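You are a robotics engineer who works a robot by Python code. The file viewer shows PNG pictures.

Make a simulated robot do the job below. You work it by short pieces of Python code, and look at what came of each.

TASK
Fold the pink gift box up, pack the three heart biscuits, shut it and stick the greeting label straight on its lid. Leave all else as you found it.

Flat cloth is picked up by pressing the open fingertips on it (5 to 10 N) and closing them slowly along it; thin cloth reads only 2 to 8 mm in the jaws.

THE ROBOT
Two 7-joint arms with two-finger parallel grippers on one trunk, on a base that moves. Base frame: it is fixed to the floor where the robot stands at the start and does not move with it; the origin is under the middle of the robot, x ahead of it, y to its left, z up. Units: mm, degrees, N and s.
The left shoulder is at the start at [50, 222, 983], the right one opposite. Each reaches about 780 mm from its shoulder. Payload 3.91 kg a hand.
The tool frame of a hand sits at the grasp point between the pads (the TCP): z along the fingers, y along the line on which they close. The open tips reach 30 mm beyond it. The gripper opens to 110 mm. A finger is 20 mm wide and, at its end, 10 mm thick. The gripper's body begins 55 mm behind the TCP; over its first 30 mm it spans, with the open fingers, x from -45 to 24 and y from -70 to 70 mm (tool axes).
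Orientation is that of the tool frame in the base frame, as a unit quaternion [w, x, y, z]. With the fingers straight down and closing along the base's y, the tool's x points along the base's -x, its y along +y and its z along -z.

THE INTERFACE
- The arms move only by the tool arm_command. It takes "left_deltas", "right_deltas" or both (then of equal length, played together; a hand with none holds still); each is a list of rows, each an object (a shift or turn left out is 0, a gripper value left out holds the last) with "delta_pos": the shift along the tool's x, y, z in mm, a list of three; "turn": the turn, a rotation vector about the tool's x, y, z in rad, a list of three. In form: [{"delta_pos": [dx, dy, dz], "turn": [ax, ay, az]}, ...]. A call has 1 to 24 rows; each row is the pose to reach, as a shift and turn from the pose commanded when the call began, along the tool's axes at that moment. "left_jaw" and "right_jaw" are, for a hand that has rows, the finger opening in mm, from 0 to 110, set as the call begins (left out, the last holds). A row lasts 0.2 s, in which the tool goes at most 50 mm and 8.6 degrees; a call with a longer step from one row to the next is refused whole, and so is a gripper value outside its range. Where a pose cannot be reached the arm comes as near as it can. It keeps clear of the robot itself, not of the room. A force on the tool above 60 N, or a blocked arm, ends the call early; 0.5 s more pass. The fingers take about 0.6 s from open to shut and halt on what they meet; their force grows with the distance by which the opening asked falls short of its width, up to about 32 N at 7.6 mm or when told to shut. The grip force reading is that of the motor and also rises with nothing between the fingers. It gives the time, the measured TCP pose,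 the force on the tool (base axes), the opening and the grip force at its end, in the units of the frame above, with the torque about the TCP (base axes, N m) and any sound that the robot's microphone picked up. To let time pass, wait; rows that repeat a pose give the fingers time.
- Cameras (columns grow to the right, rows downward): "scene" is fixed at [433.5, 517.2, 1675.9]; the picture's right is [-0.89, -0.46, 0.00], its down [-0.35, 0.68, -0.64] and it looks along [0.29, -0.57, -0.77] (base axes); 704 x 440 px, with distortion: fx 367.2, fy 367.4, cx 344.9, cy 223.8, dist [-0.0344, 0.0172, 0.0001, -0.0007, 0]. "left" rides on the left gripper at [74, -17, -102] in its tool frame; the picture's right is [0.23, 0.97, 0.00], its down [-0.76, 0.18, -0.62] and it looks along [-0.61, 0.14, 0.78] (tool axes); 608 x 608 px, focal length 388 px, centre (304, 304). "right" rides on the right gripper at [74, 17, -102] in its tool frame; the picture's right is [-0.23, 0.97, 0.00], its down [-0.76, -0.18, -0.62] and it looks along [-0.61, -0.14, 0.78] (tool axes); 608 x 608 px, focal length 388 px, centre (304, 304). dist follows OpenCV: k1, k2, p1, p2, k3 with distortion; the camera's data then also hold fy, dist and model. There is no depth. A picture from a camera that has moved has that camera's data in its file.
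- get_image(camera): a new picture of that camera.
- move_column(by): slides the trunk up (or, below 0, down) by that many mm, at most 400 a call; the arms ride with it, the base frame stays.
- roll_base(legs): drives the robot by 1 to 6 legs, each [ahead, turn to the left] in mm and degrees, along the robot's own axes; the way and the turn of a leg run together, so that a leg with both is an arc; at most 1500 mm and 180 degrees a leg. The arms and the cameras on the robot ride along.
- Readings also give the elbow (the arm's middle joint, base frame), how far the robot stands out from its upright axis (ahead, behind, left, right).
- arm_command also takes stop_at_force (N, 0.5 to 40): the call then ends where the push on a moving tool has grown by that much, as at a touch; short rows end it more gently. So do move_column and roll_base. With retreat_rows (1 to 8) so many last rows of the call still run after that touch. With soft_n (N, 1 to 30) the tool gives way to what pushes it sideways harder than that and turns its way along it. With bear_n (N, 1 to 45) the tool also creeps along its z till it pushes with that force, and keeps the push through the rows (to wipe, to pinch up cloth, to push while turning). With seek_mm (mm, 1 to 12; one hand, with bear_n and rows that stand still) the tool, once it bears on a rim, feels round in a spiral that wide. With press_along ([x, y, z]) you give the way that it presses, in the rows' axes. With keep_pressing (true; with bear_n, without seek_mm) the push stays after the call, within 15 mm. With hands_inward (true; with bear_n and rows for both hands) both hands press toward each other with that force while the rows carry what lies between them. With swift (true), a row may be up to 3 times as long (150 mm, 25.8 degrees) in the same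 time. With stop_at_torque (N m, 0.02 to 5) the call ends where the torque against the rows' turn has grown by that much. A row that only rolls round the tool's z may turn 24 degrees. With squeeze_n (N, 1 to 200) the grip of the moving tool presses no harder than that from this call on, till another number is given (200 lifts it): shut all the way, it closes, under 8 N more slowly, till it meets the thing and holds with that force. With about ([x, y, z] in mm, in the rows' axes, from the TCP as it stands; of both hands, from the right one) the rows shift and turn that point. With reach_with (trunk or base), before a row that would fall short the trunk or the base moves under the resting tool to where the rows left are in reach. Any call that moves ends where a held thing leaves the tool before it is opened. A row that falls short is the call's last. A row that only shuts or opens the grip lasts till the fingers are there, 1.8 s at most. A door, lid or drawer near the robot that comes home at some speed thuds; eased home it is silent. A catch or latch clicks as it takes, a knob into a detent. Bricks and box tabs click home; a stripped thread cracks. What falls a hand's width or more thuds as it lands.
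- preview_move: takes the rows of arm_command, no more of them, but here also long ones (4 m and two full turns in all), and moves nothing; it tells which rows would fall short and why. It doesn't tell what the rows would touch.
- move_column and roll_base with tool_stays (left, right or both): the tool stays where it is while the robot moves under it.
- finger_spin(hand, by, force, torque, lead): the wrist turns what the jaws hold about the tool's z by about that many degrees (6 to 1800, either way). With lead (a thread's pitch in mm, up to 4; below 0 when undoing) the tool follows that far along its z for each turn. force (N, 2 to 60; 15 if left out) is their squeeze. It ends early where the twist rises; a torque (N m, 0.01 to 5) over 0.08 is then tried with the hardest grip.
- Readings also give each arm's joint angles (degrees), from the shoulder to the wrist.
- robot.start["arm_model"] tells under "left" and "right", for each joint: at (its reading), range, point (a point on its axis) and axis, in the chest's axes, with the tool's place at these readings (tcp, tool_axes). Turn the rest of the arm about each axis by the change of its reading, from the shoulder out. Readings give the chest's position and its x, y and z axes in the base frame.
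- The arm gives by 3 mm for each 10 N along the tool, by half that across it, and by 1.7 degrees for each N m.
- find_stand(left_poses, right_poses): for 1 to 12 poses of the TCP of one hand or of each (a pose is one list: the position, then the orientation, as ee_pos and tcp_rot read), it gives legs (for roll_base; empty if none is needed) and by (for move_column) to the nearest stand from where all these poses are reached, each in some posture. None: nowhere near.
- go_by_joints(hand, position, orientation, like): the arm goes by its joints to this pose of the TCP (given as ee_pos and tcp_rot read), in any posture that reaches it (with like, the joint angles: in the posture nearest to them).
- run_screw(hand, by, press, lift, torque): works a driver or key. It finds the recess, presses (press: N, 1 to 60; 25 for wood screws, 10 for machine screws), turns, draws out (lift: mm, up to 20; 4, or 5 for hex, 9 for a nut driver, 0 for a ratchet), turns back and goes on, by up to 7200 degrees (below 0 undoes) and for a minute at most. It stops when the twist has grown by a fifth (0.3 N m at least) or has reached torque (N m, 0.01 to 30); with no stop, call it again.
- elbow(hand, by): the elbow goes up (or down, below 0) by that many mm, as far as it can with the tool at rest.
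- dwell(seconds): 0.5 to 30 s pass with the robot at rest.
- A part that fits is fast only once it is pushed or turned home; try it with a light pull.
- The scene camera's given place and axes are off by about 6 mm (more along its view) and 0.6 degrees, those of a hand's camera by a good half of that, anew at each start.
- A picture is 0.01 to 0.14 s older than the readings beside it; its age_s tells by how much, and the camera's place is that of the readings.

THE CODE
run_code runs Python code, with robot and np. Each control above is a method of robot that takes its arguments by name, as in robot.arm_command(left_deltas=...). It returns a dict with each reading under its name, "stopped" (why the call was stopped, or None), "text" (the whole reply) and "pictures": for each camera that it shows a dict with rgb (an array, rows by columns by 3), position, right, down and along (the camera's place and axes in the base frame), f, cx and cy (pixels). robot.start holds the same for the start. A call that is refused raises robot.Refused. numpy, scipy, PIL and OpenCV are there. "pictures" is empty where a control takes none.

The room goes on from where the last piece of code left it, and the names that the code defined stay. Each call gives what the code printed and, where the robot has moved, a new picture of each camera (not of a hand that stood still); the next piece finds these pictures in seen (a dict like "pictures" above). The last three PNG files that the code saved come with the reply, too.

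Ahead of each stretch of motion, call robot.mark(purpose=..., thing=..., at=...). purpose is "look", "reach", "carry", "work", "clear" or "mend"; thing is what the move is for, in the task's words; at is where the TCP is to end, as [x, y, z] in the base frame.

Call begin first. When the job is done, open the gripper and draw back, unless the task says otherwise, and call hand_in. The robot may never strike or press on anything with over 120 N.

Request:
begin()

```text
The code runs in /workdir/runs/start0.
time: 0.0
left_ee_pos: [491.6, 49.7, 1116.0]
left_tcp_rot: [0.0, -0.001, 1.0, 0.0]
left_ft_force: [0.2, 1.0, -0.6]
left_torque: [0.03, 0.01, 0.03]
left_grip_width: 110.3
left_gripper_force: 0.2
left_joint angles: [130.6, -2.2, -105.7, 32.5, -53.2, 115.2, -142.6]
left_elbow: [281.7, 191.3, 1172.8]
right_ee_pos: [384.2, -299.3, 1087.6]
right_tcp_rot: [-0.001, 0.001, 1.0, 0.0]
right_ft_force: [-0.7, 0.6, 0.5]
right_torque: [-0.05, -0.01, -0.03]
right_grip_width: 109.9
right_gripper_force: 0.0
right_joint angles: [-16.7, 137.4, 40.4, 87.4, -44.4, 103.4, -152.6]
right_elbow: [132.0, -415.6, 1196.2]
trunk travel left (down, up): [-225.0, 257.0]
robot x, y, heading: [0.9, -3.5, -0.1]
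stands out: [539.0, 293.0, 293.0, 488.0]
chest position: [-0.8, -0.4, 983.1]
chest axes: [[1.0, 0.0, 0.0], [0.0, 1.0, 0.0], [0.0, 0.0, 1.0]]
at 0 s; pictures: scene, right, left
```

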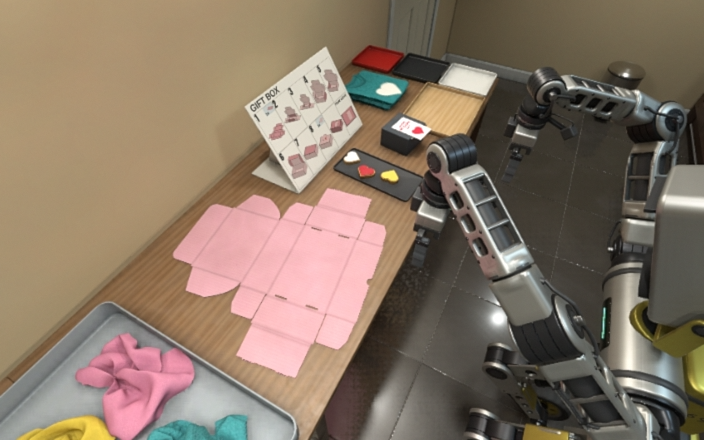

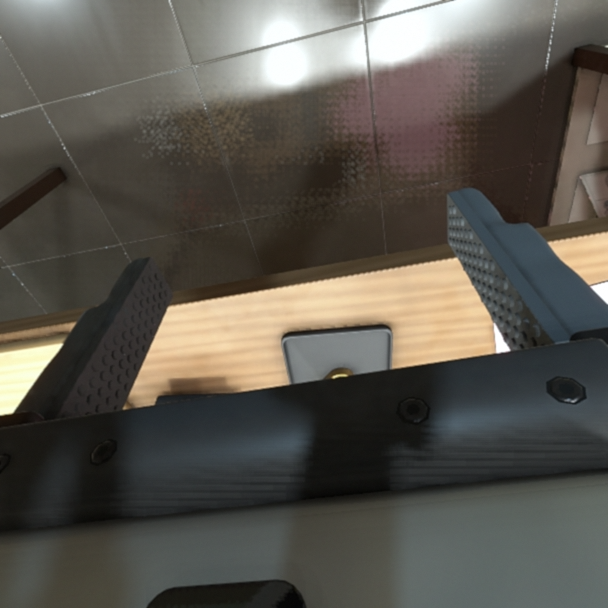

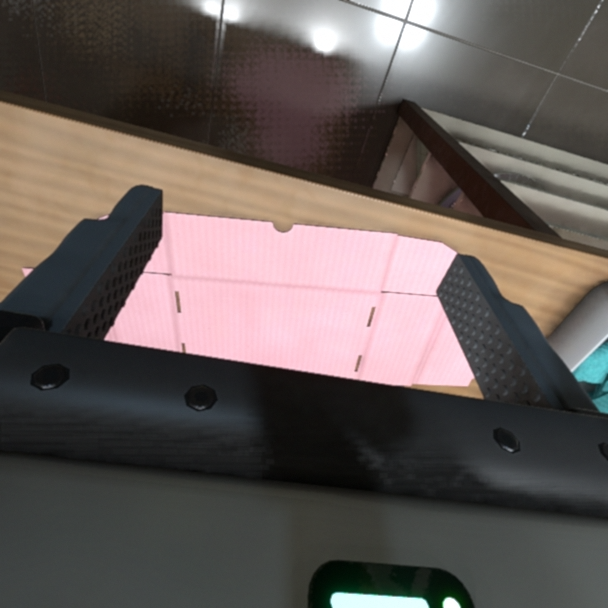

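```python
import os, json
from PIL import Image
print(os.getcwd(), os.listdir('.'))
s=robot.start
for k,v in s.items():
    if k not in('pictures','text'): print(k, v)
for c,p in s['pictures'].items():
    print(c,{k:(v if k!='rgb' else v.shape) for k,v in p.items()})
im=Image.fromarray(s['pictures']['scene']['rgb'])
im.crop((230,30,450,210)).resize((1320,1080),Image.LANCZOS).save('a.png')
im.crop((160,170,420,390)).resize((1300,1100),Image.LANCZOS).save('b.png')
```

```text
/workdir/runs/start0 ['now.json', '.link', '.new', '.mark', '.shown', 'printed.txt', 'pics']
stopped None
time 0.0
left_ee_pos [491.6, 49.7, 1116.0]
left_tcp_rot [0.0, -0.001, 1.0, 0.0]
left_ft_force [0.2, 1.0, -0.6]
left_torque [0.03, 0.01, 0.03]
left_grip_width 110.3
left_gripper_force 0.2
left_joint angles [130.6, -2.2, -105.7, 32.5, -53.2, 115.2, -142.6]
left_elbow [281.7, 191.3, 1172.8]
right_ee_pos [384.2, -299.3, 1087.6]
right_tcp_rot [-0.001, 0.001, 1.0, 0.0]
right_ft_force [-0.7, 0.6, 0.5]
right_torque [-0.05, -0.01, -0.03]
right_grip_width 109.9
right_gripper_force 0.0
right_joint angles [-16.7, 137.4, 40.4, 87.4, -44.4, 103.4, -152.6]
right_elbow [132.0, -415.6, 1196.2]
trunk travel left (down, up) [-225.0, 257.0]
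robot x, y, heading [0.9, -3.5, -0.1]
stands out [539.0, 293.0, 293.0, 488.0]
chest position [-0.8, -0.4, 983.1]
chest axes [[1.0, 0.0, 0.0], [0.0, 1.0, 0.0], [0.0, 0.0, 1.0]]
arm_model {'left': {'at': [130.64, -2.19, -105.66, 32.5, -53.15, 115.16, -142.62], 'range': [[-66.0, 170.0], [-23.0, 147.0], [-147.0, 147.0], [2.0, 144.0], [-164.0, 164.0], [-115.0, 115.0], [-172.0, 172.0]], 'point': [[50.0, 157.8, 0.0], [50.0, 222.2, 0.0], [117.7, 218.8, 58.1], [278.6, 191.6, 189.1], [350.5, 156.8, 239.2], [491.3, 49.2, 322.6], [491.4, 49.2, 267.6]], 'axis': [[0.0, -1.0, 0.0], [-0.6513, 0.0, 0.7588], [-0.7583, 0.0383, -0.6508], [0.6349, 0.2698, -0.7239], [-0.719, 0.5492, -0.4259], [0.607, 0.7947, 0.0001], [-0.0007, 0.0004, 1.0]], 'slides': [False, False, False, False, False, False, False], 'tcp': [491.5, 49.2, 132.6], 'tool_axes': [[-1.0, -0.0001, -0.0007], [-0.0001, 1.0, -0.0004], [0.0007, -0.0004, -1.0]]}, 'right': {'at': [-16.72, 137.42, 40.36, 87.45, -44.39, 103.38, -152.62], 'range': [[-66.0, 170.0], [-23.0, 147.0], [-147.0, 147.0], [2.0, 144.0], [-164.0, 164.0], [-115.0, 115.0], [-172.0, 172.0]], 'point': [[50.0, -157.8, 0.0], [50.0, -222.2, 0.0], [68.9, -282.6, 63.0], [130.2, -414.1, 213.9], [213.3, -386.9, 249.1], [382.6, -299.5, 294.5], [382.6, -299.5, 239.5]], 'axis': [[0.0, -1.0, 0.0], [-0.9577, 0.0, 0.2877], [0.2118, -0.6766, 0.7052], [-0.4719, 0.5611, 0.6801], [0.8644, 0.4462, 0.2316], [-0.4586, 0.8887, -0.0007], [0.0005, -0.0005, -1.0]], 'slides': [False, False, False, False, False, False, False], 'tcp': [382.7, -299.6, 104.5], 'tool_axes': [[-1.0, 0.0014, -0.0005], [0.0014, 1.0, -0.0005], [0.0005, -0.0005, -1.0]]}}
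scene {'position': array([ 433.5,  517.2, 1675.9]), 'right': array([-0.8895, -0.4569,  0.    ]), 'down': array([-0.3503,  0.682 , -0.642 ]), 'along': array([ 0.2933, -0.571 , -0.7667]), 'f': 367.2, 'cx': 344.9, 'cy': 223.8, 'fy': 367.4, 'dist': array([-0.0344,  0.0172,  0.0001, -0.0007,  0.    ]), 'model': 'radial', 'age_s': 0.122, 'rgb': (440, 704, 3)}
right {'position': array([ 309.5, -283.3, 1189.6]), 'right': array([2.296e-01, 9.733e-01, 7.000e-04]), 'down': array([ 0.7606, -0.1798,  0.6238]), 'along': array([ 0.6073, -0.1426, -0.7816]), 'f': 387.6, 'cx': 304.0, 'cy': 304.0, 'age_s': 0.126, 'rgb': (608, 608, 3)}
left {'position': array([ 418.6,   32. , 1216.1]), 'right': array([-0.2275,  0.9737, -0.0017]), 'down': array([0.7617, 0.1791, 0.6226]), 'along': array([ 0.6066,  0.1404, -0.7825]), 'f': 387.6, 'cx': 304.0, 'cy': 304.0, 'age_s': 0.128, 'rgb': (608, 608, 3)}
at 0 s; pictures: a.png, b.png
```

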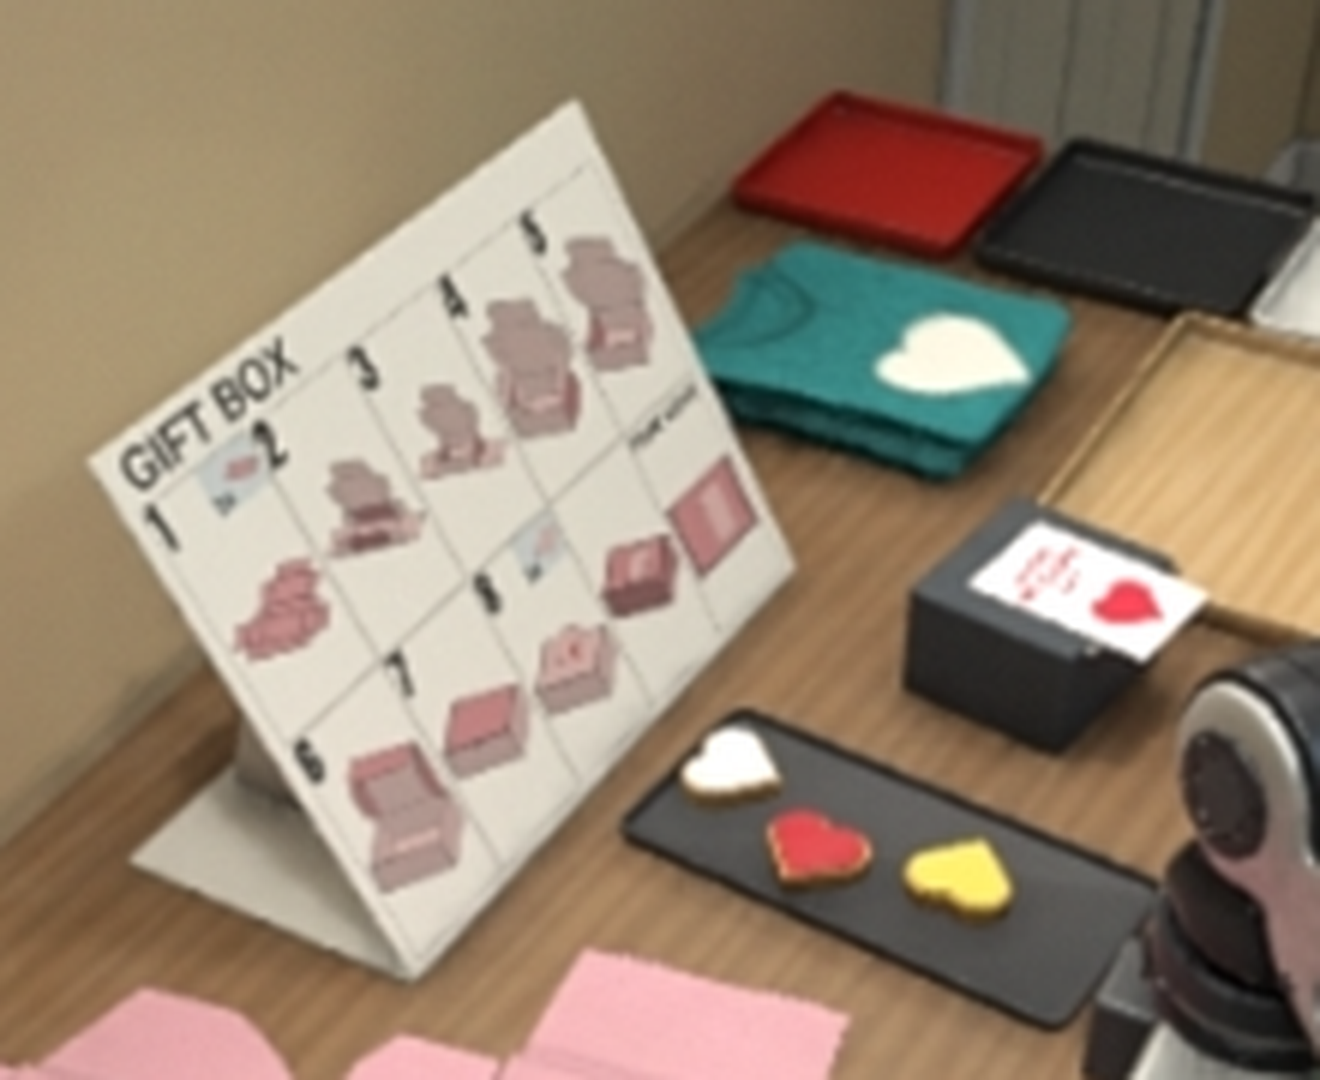

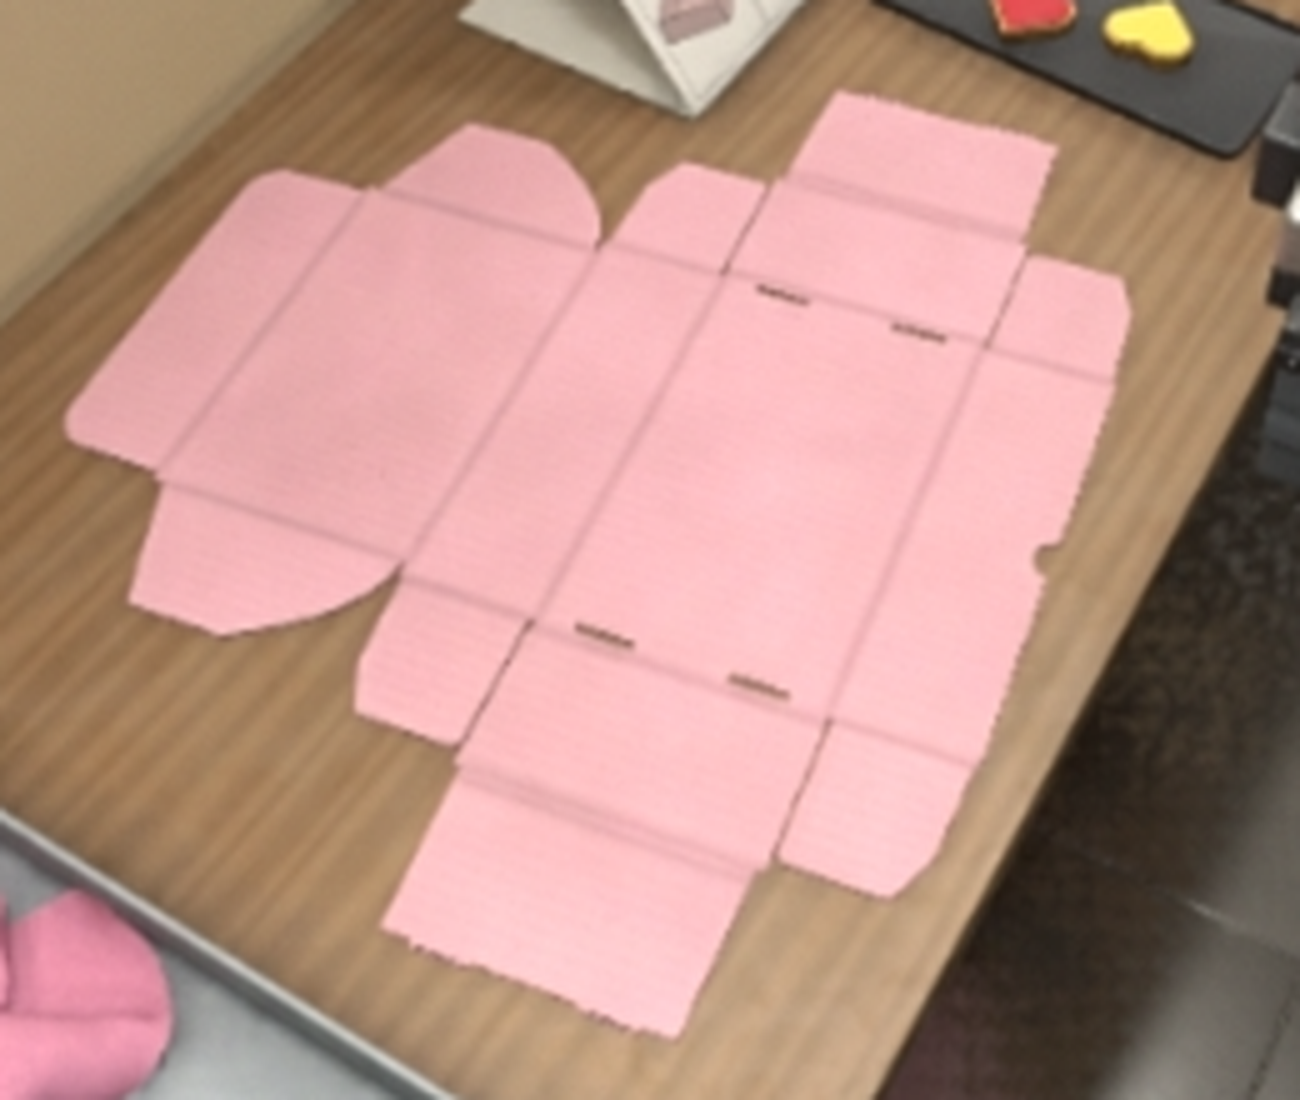

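```python
import cv2
from scipy.spatial.transform import Rotation as Rot
def Kd(p):
    K=np.array([[p['f'],0,p['cx']],[0,p.get('fy',p['f']),p['cy']],[0,0,1.]])
    return K,np.array(p.get('dist',np.zeros(5)),float)
def Rcam(p):
    R=np.array([p['right'],p['down'],p['along']],float)
    u,_,vt=np.linalg.svd(R); return u@vt
def ray(p,u,v):
    K,d=Kd(p)
    n=cv2.undistortPoints(np.array([[[u,v]]],float),K,d)[0,0]
    r=Rcam(p).T@np.array([n[0],n[1],1]); return r/np.linalg.norm(r)
def onz(p,u,v,z):
    r=ray(p,u,v); o=np.array(p['position'],float); return o+r*(z-o[2])/r[2]
def proj(p,P):
    P=np.atleast_2d(np.array(P,float)); K,d=Kd(p)
    Q=(P-np.array(p['position']))@Rcam(p).T
    x=Q[:,0]/Q[:,2]; y=Q[:,1]/Q[:,2]; r2=x*x+y*y
    k=1+d[0]*r2+d[1]*r2*r2+d[4]*r2**3
    xd=x*k+2*d[2]*x*y+d[3]*(r2+2*x*x); yd=y*k+d[2]*(r2+2*y*y)+2*d[3]*x*y
    return np.c_[K[0,0]*xd+K[0,2],K[1,1]*yd+K[1,2]]
def tri(obs):
    A=np.zeros((3,3));b=np.zeros(3)
    for p,u,v in obs:
        r=ray(p,u,v);M=np.eye(3)-np.outer(r,r);A+=M;b+=M@np.array(p['position'])
    X=np.linalg.solve(A,b)
    return X,[float(np.linalg.norm(np.cross(X-np.array(p['position']),ray(p,u,v)))) for p,u,v in obs]
def crop(p,box,name,sc=None,grid=None):
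    rgb=p['rgb'] if isinstance(p,dict) else p
    im=Image.fromarray(np.clip(rgb,0,255).astype(np.uint8)).crop(box)
    w,h=im.size
    if sc is None: sc=max(1,int(1200/max(w,h)))
    im=im.resize((w*sc,h*sc),Image.BICUBIC)
    if grid:
        from PIL import ImageDraw
        d=ImageDraw.Draw(im)
        for x in range((box[0]//grid+1)*grid,box[2],grid):
            X=(x-box[0]+.5)*sc; d.line([(X,0),(X,10)],fill=(255,255,0)); d.text((X+2,10),str(x),fill=(255,255,0))
        for y in range((box[1]//grid+1)*grid,box[3],grid):
            Y=(y-box[1]+.5)*sc; d.line([(0,Y),(10,Y)],fill=(255,255,0)); d.text((12,Y-4),str(y),fill=(255,255,0))
    im.save(name); return sc
def avgimg(cam,n=6):
    ps=[robot.get_image(camera=cam)['pictures'][cam] for i in range(n)]
    p=dict(ps[-1]); p['rgb']=np.mean([q['rgb'].astype(float) for q in ps],0).round().astype(np.uint8); return p
S0=avgimg('scene',8); L0=avgimg('left',4); R0=avgimg('right',2)
crop(L0,(100,180,500,410),'a.png',3,20)
crop(S0,(240,35,370,200),'b.png',8,20)
```

```text
at 0 s; pictures: a.png, b.png
```

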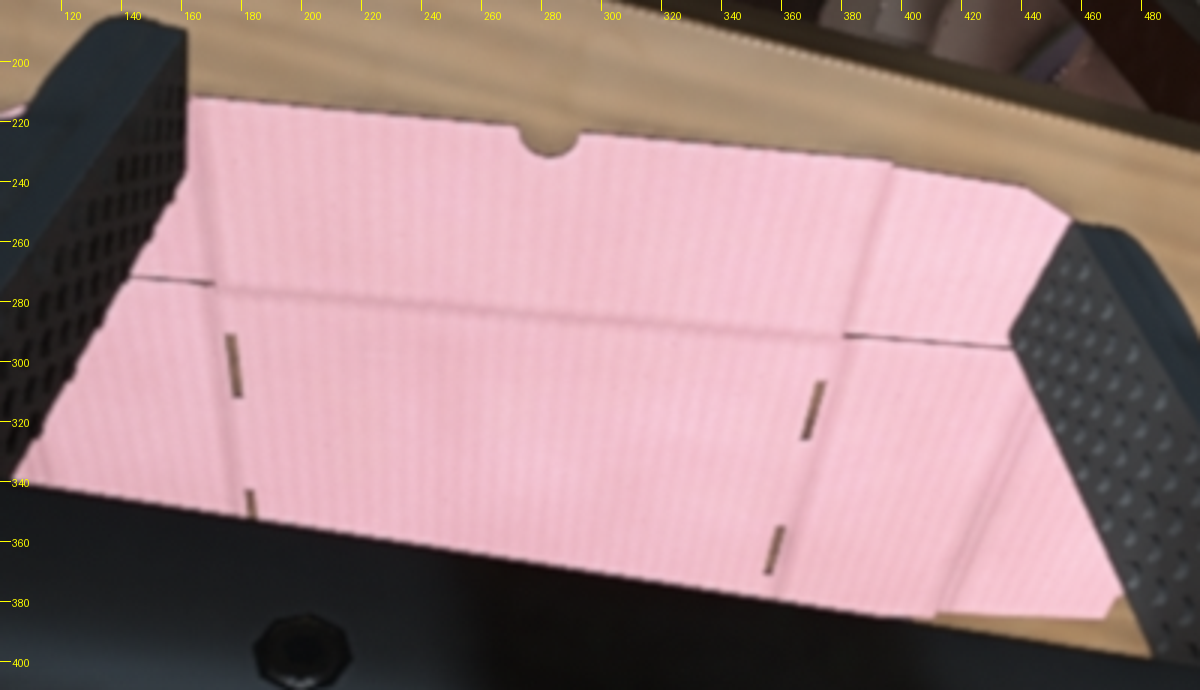

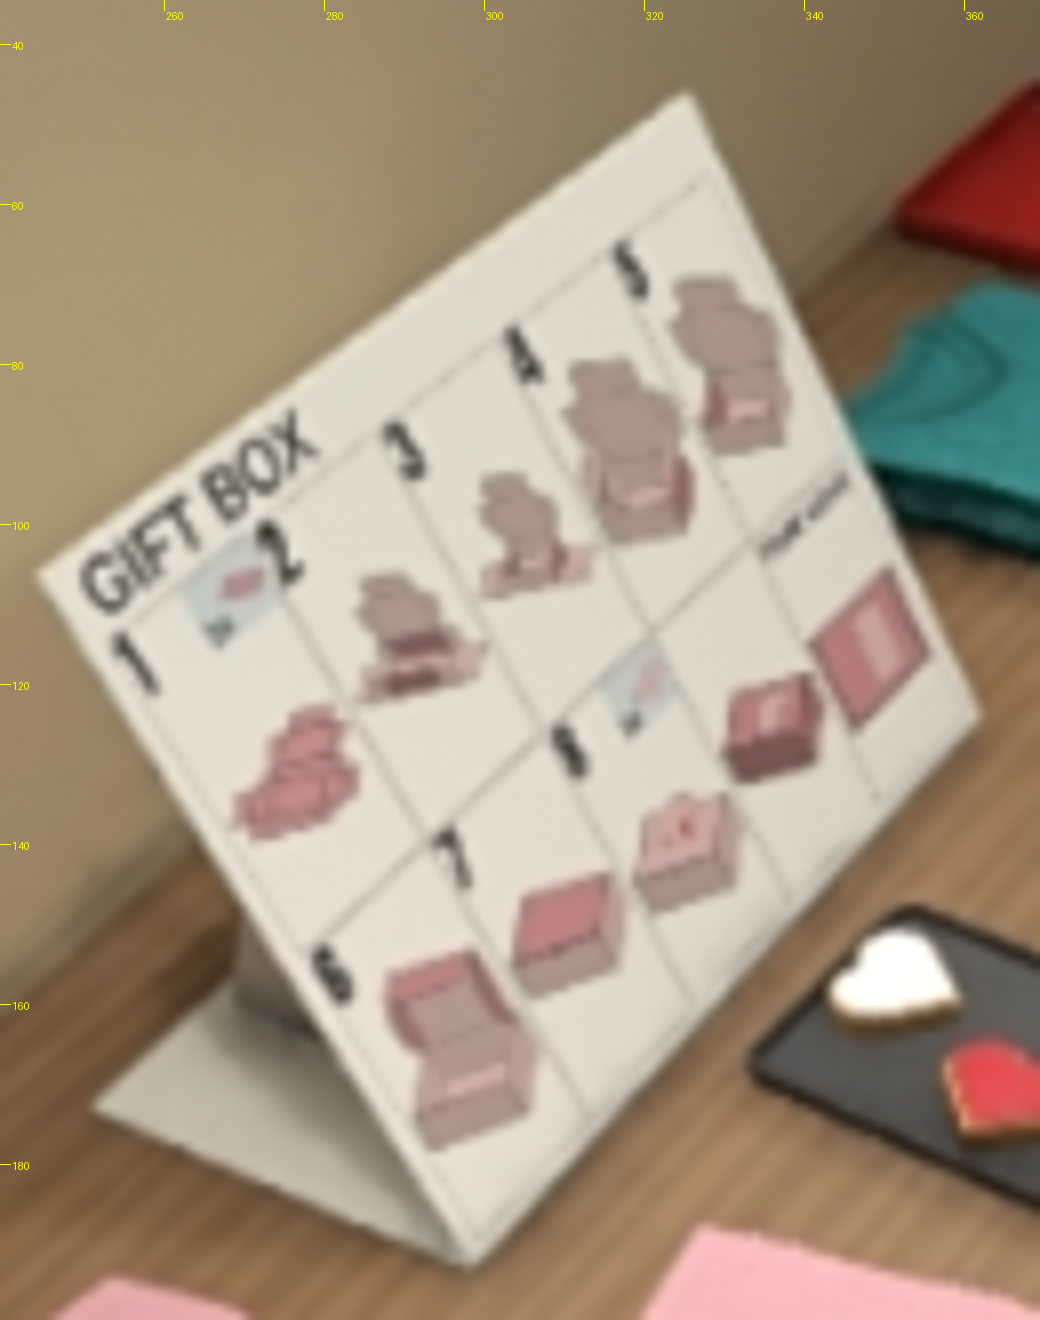

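```python
pairs={'notch':((366.6,281.6),(282.5,231.5)),'slotRF':((343.1,235.9),(177.3,301)),'slotLF':((311.3,306.7),(370.5,316)),'slotLB':((280.3,296.5),(357.5,362.5)),'cRF':((356.5,238.9),(170.7,273.5)),'cLF':((325.5,313.1),(380.7,291))}
for k,(a,b) in pairs.items():
    X,e=tri([(S0,*a),(L0,*b)]); print(k,X.round(1),np.round(e,1))
def topview(p,z,x0,x1,y0,y1,sc=2,name=None,grid=50):
    # picture: up = +x, left = +y
    xs=x1-(np.arange(int((x1-x0)*sc))+.5)/sc; ys=y1-(np.arange(int((y1-y0)*sc))+.5)/sc
    YY,XX=np.meshgrid(ys,xs)
    P=np.c_[XX.ravel(),YY.ravel(),np.full(XX.size,z)]
    uv=proj(p,P).astype(np.float32)
    dep=(P-np.array(p['position']))@np.array(p['along'])
    uv[dep<1]=-10
    im=cv2.remap(p['rgb'],uv[:,0].reshape(XX.shape),uv[:,1].reshape(XX.shape),cv2.INTER_CUBIC)
    if name:
        from PIL import ImageDraw
        I=Image.fromarray(im); d=ImageDraw.Draw(I)
        for x in range(int(np.ceil(x0/grid)*grid),int(x1),grid):
            r=(x1-x)*sc; d.line([(0,r),(12,r)],fill=(0,255,255)); d.text((14,r-5),str(x),fill=(0,255,255))
            for y in range(int(np.ceil(y0/grid)*grid),int(y1),grid):
                c=(y1-y)*sc; d.line([(c-3,r),(c+3,r)],fill=(0,120,255)); d.line([(c,r-3),(c,r+3)],fill=(0,120,255))
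        for y in range(int(np.ceil(y0/grid)*grid),int(y1),grid):
            c=(y1-y)*sc; d.line([(c,0),(c,12)],fill=(0,255,255)); d.text((c+2,12),str(y),fill=(0,255,255))
        I.save(name)
    return im
```

```text
notch [609.2  53.3 856. ] [0.4 0.4]
slotRF [731.1 -51.6 853.7] [1.4 1.4]
slotLF [699.1 179.9 854.8] [0.7 0.7]
slotLB [783.1 190.8 853.3] [0.7 0.7]
cRF [692.8 -60.  853.1] [1.2 1.2]
cLF [659.9 178.8 855. ] [0.5 0.5]
at 0 s; pictures: none, as the robot has not moved
```

```python
topview(S0,854,500,1150,-250,400,2,'a.png');
topview(L0,854,520,900,-200,350,2,'b.png');
topview(S0,854,450,1200,-800,-100,1.7,'c.png');
```

```text
at 0 s; pictures: a.png, b.png, c.png
```

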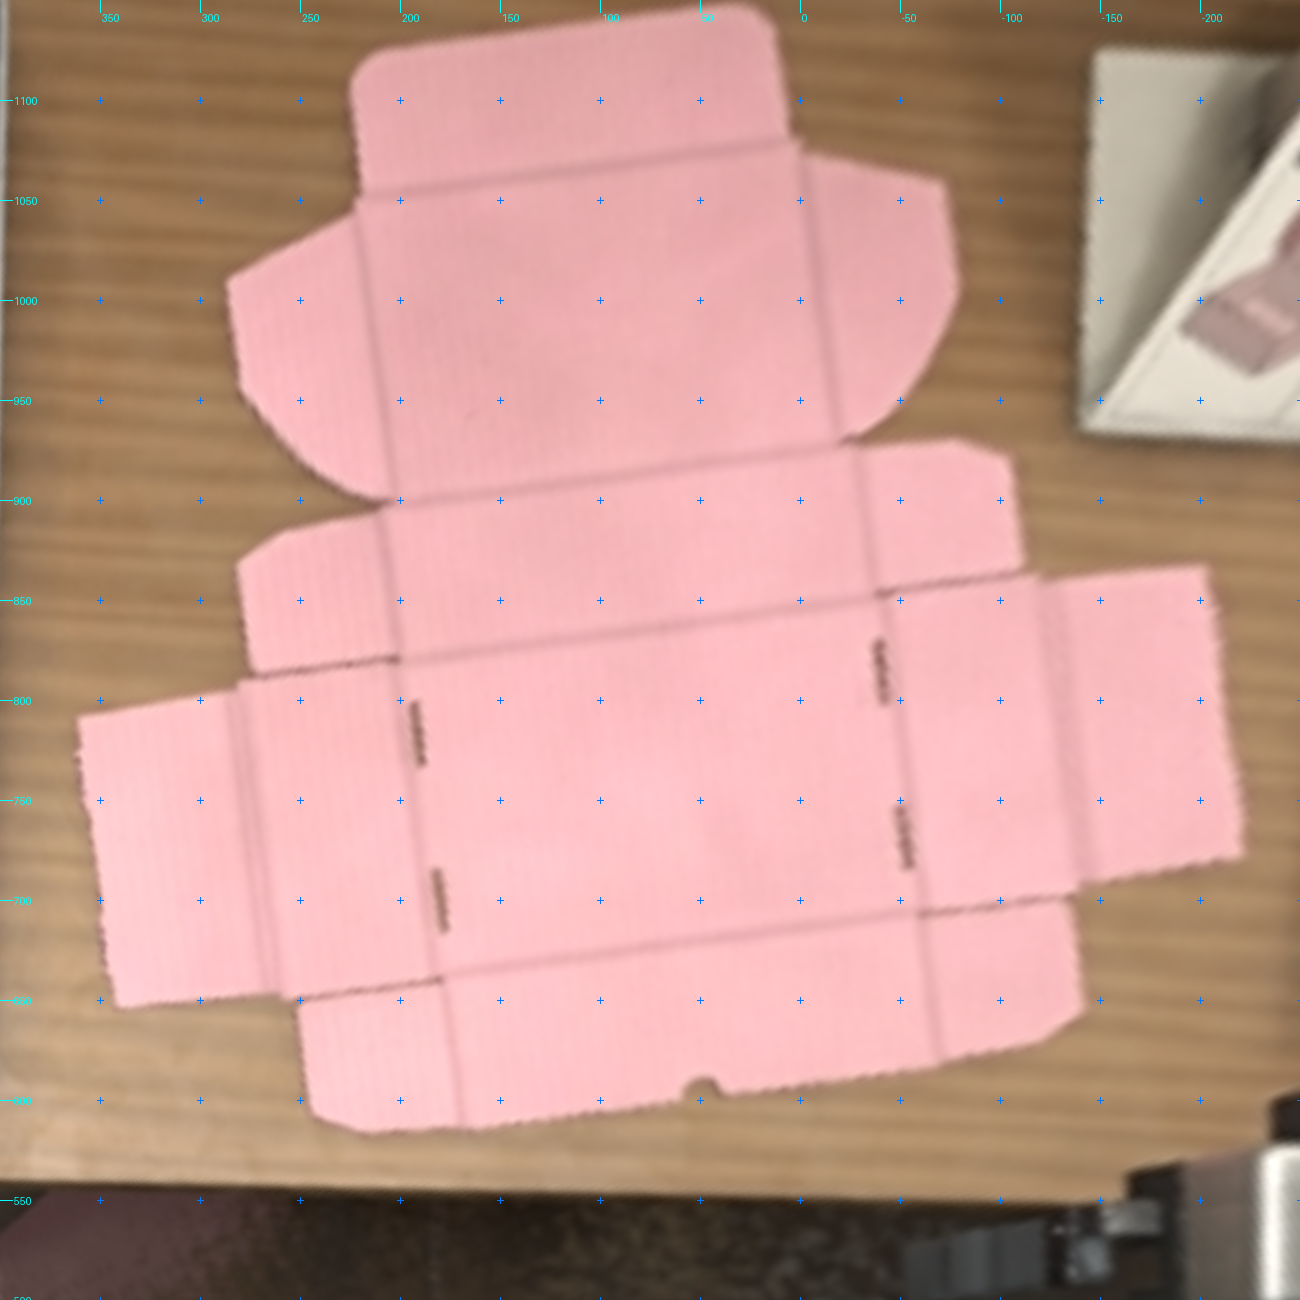

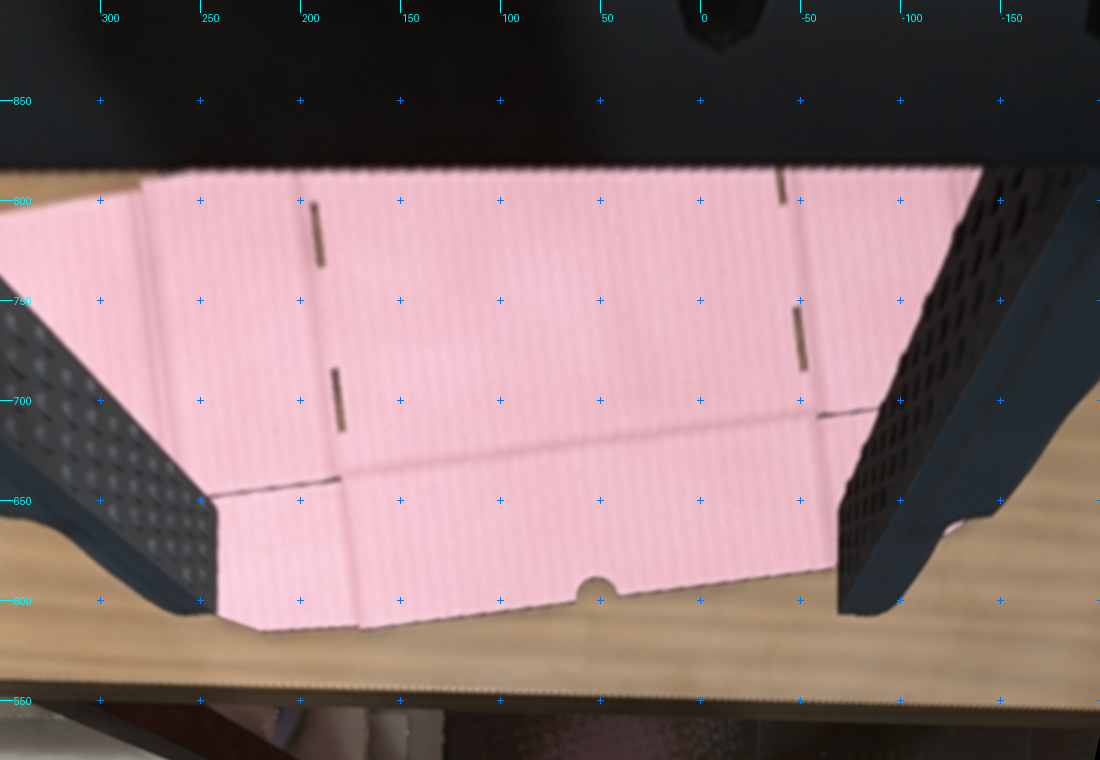

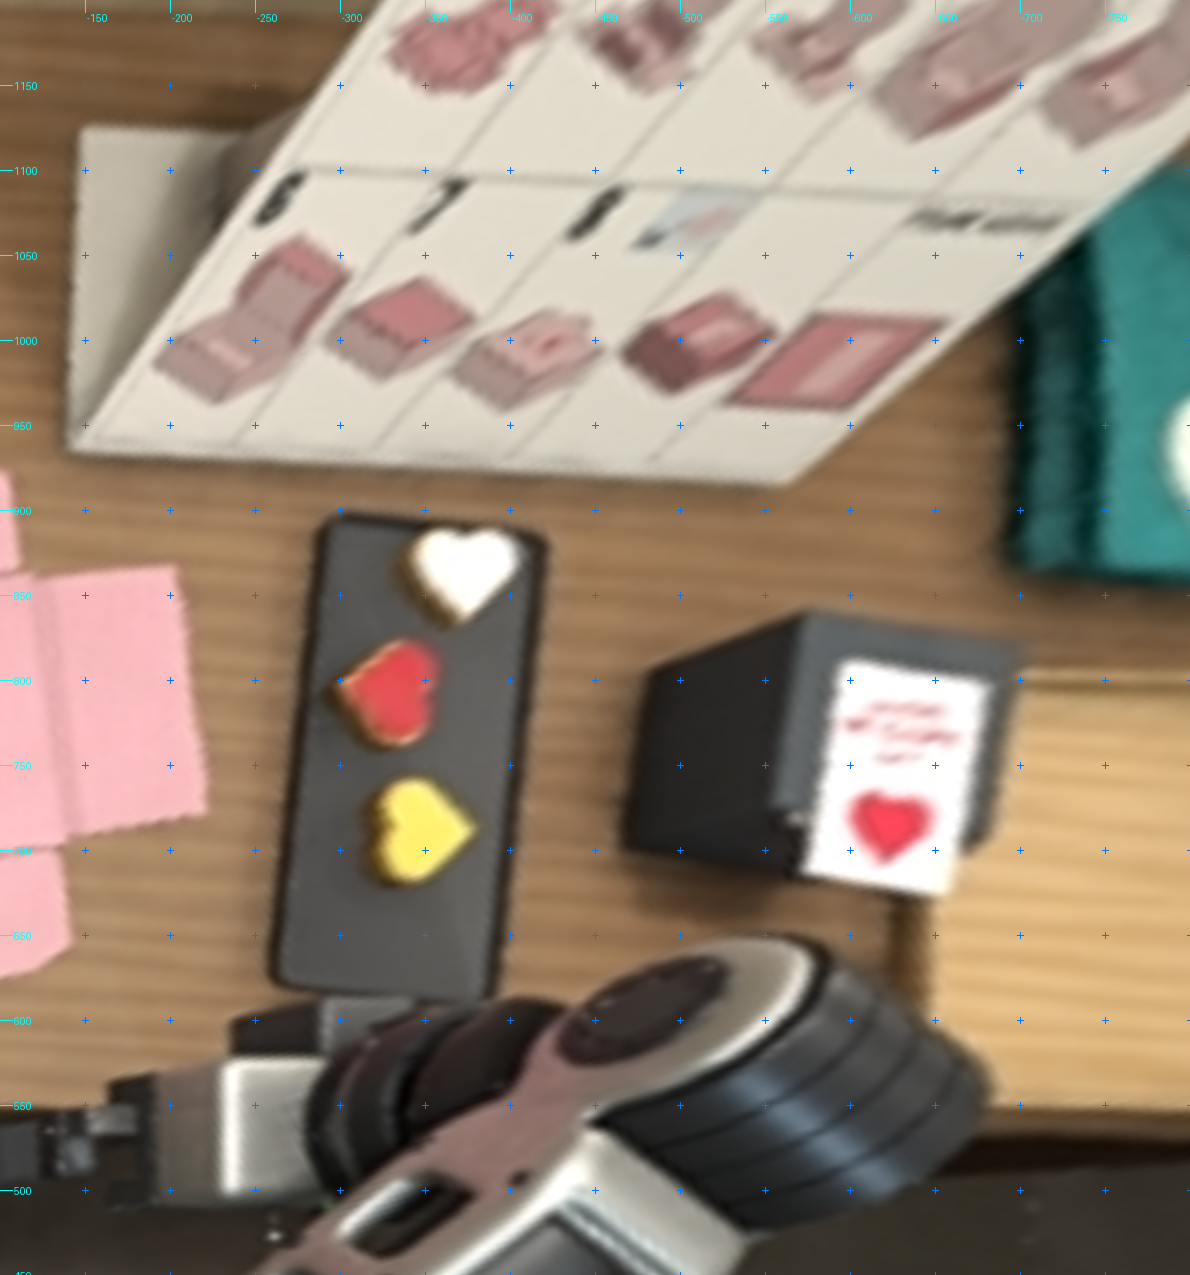

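```python
class Fr:
    def __init__(s,x,y,z,a): s.o=np.array([x,y,z],float); s.a=a; s.R=Rot.from_euler('z',a,degrees=True).as_matrix()
    def P(s,*p): return s.o+np.array(p if len(p)==3 and np.isscalar(p[0]) else p[0],float)@s.R.T
    def D(s,*p): return np.array(p if len(p)==3 else p[0],float)@s.R.T
    def inv(s,P): return (np.array(P,float)-s.o)@s.R
B=Fr(757,70,853,7.65)
from PIL import ImageDraw
def planeview(p,O,A,Bv,a0,a1,b0,b1,sc=2,name=None,grid=20):
    # picture: right = +A , up = +Bv
    aa=a0+(np.arange(int((a1-a0)*sc))+.5)/sc; bb=b1-(np.arange(int((b1-b0)*sc))+.5)/sc
    AA,BB=np.meshgrid(aa,bb)
    P=np.array(O)+AA.reshape(-1,1)*np.array(A)+BB.reshape(-1,1)*np.array(Bv)
    uv=proj(p,P).astype(np.float32)
    uv[(P-np.array(p['position']))@np.array(p['along'])<1]=-10
    im=cv2.remap(p['rgb'],uv[:,0].reshape(AA.shape),uv[:,1].reshape(AA.shape),cv2.INTER_CUBIC)
    if name:
        I=Image.fromarray(im); d=ImageDraw.Draw(I)
        ga=range(int(np.ceil(a0/grid)*grid),int(a1),grid); gb=range(int(np.ceil(b0/grid)*grid),int(b1),grid)
        for a in ga:
            c=(a-a0)*sc; d.line([(c,0),(c,10)],fill=(0,255,255)); d.text((c+2,10),str(a),fill=(0,255,255))
            for b in gb:
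                r=(b1-b)*sc; d.line([(c-2,r),(c+2,r)],fill=(0,120,255)); d.line([(c,r-2),(c,r+2)],fill=(0,120,255))
        for b in gb:
            r=(b1-b)*sc; d.line([(0,r),(10,r)],fill=(0,255,255)); d.text((12,r-5),str(b),fill=(0,255,255))
        I.save(name)
    return im
def boxview(p,F,w=1,u0=-180,u1=400,v0=-300,v1=300,sc=2,name='a.png',grid=20):
    # right = -v, up = +u
    return planeview(p,F.P(0,0,w),F.D(0,-1,0),F.D(1,0,0),-v1,-v0,u0,u1,sc,name,grid)
boxview(S0,B,1,sc=2.2);
print('leg L',onz(L0,405,103,0),'leg R',onz(R0,62,175,0),onz(R0,580,48,0))
def pose(r,h): 
    q=r[h+'_tcp_rot']; return np.array(r[h+'_ee_pos'],float),Rot.from_quat([q[1],q[2],q[3],q[0]]).as_matrix()
p,R=pose(robot.start,'left')
i1=planeview(L0,p+R[:,1]*55,R[:,0],R[:,2],-40,40,-70,45,7,'t1.png',10)
i2=planeview(L0,p+R[:,0]*10,R[:,1],R[:,2],30,100,-70,45,7,'t2.png',10)
I=Image.new('RGB',(1060,805)); I.paste(Image.open('t1.png'),(0,0)); I.paste(Image.open('t2.png'),(565,0)); I.save('b.png')
os.remove('t1.png');os.remove('t2.png')
crop(S0,(380,120,704,440),'c.png',4,20)
```

```text
leg L [586.07691924 363.29271743   0.        ] leg R [  562.91792989 -1113.28892202     0.        ] [577.08416589 383.9447824    0.        ]
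at 0 s; pictures: a.png, b.png, c.png
```

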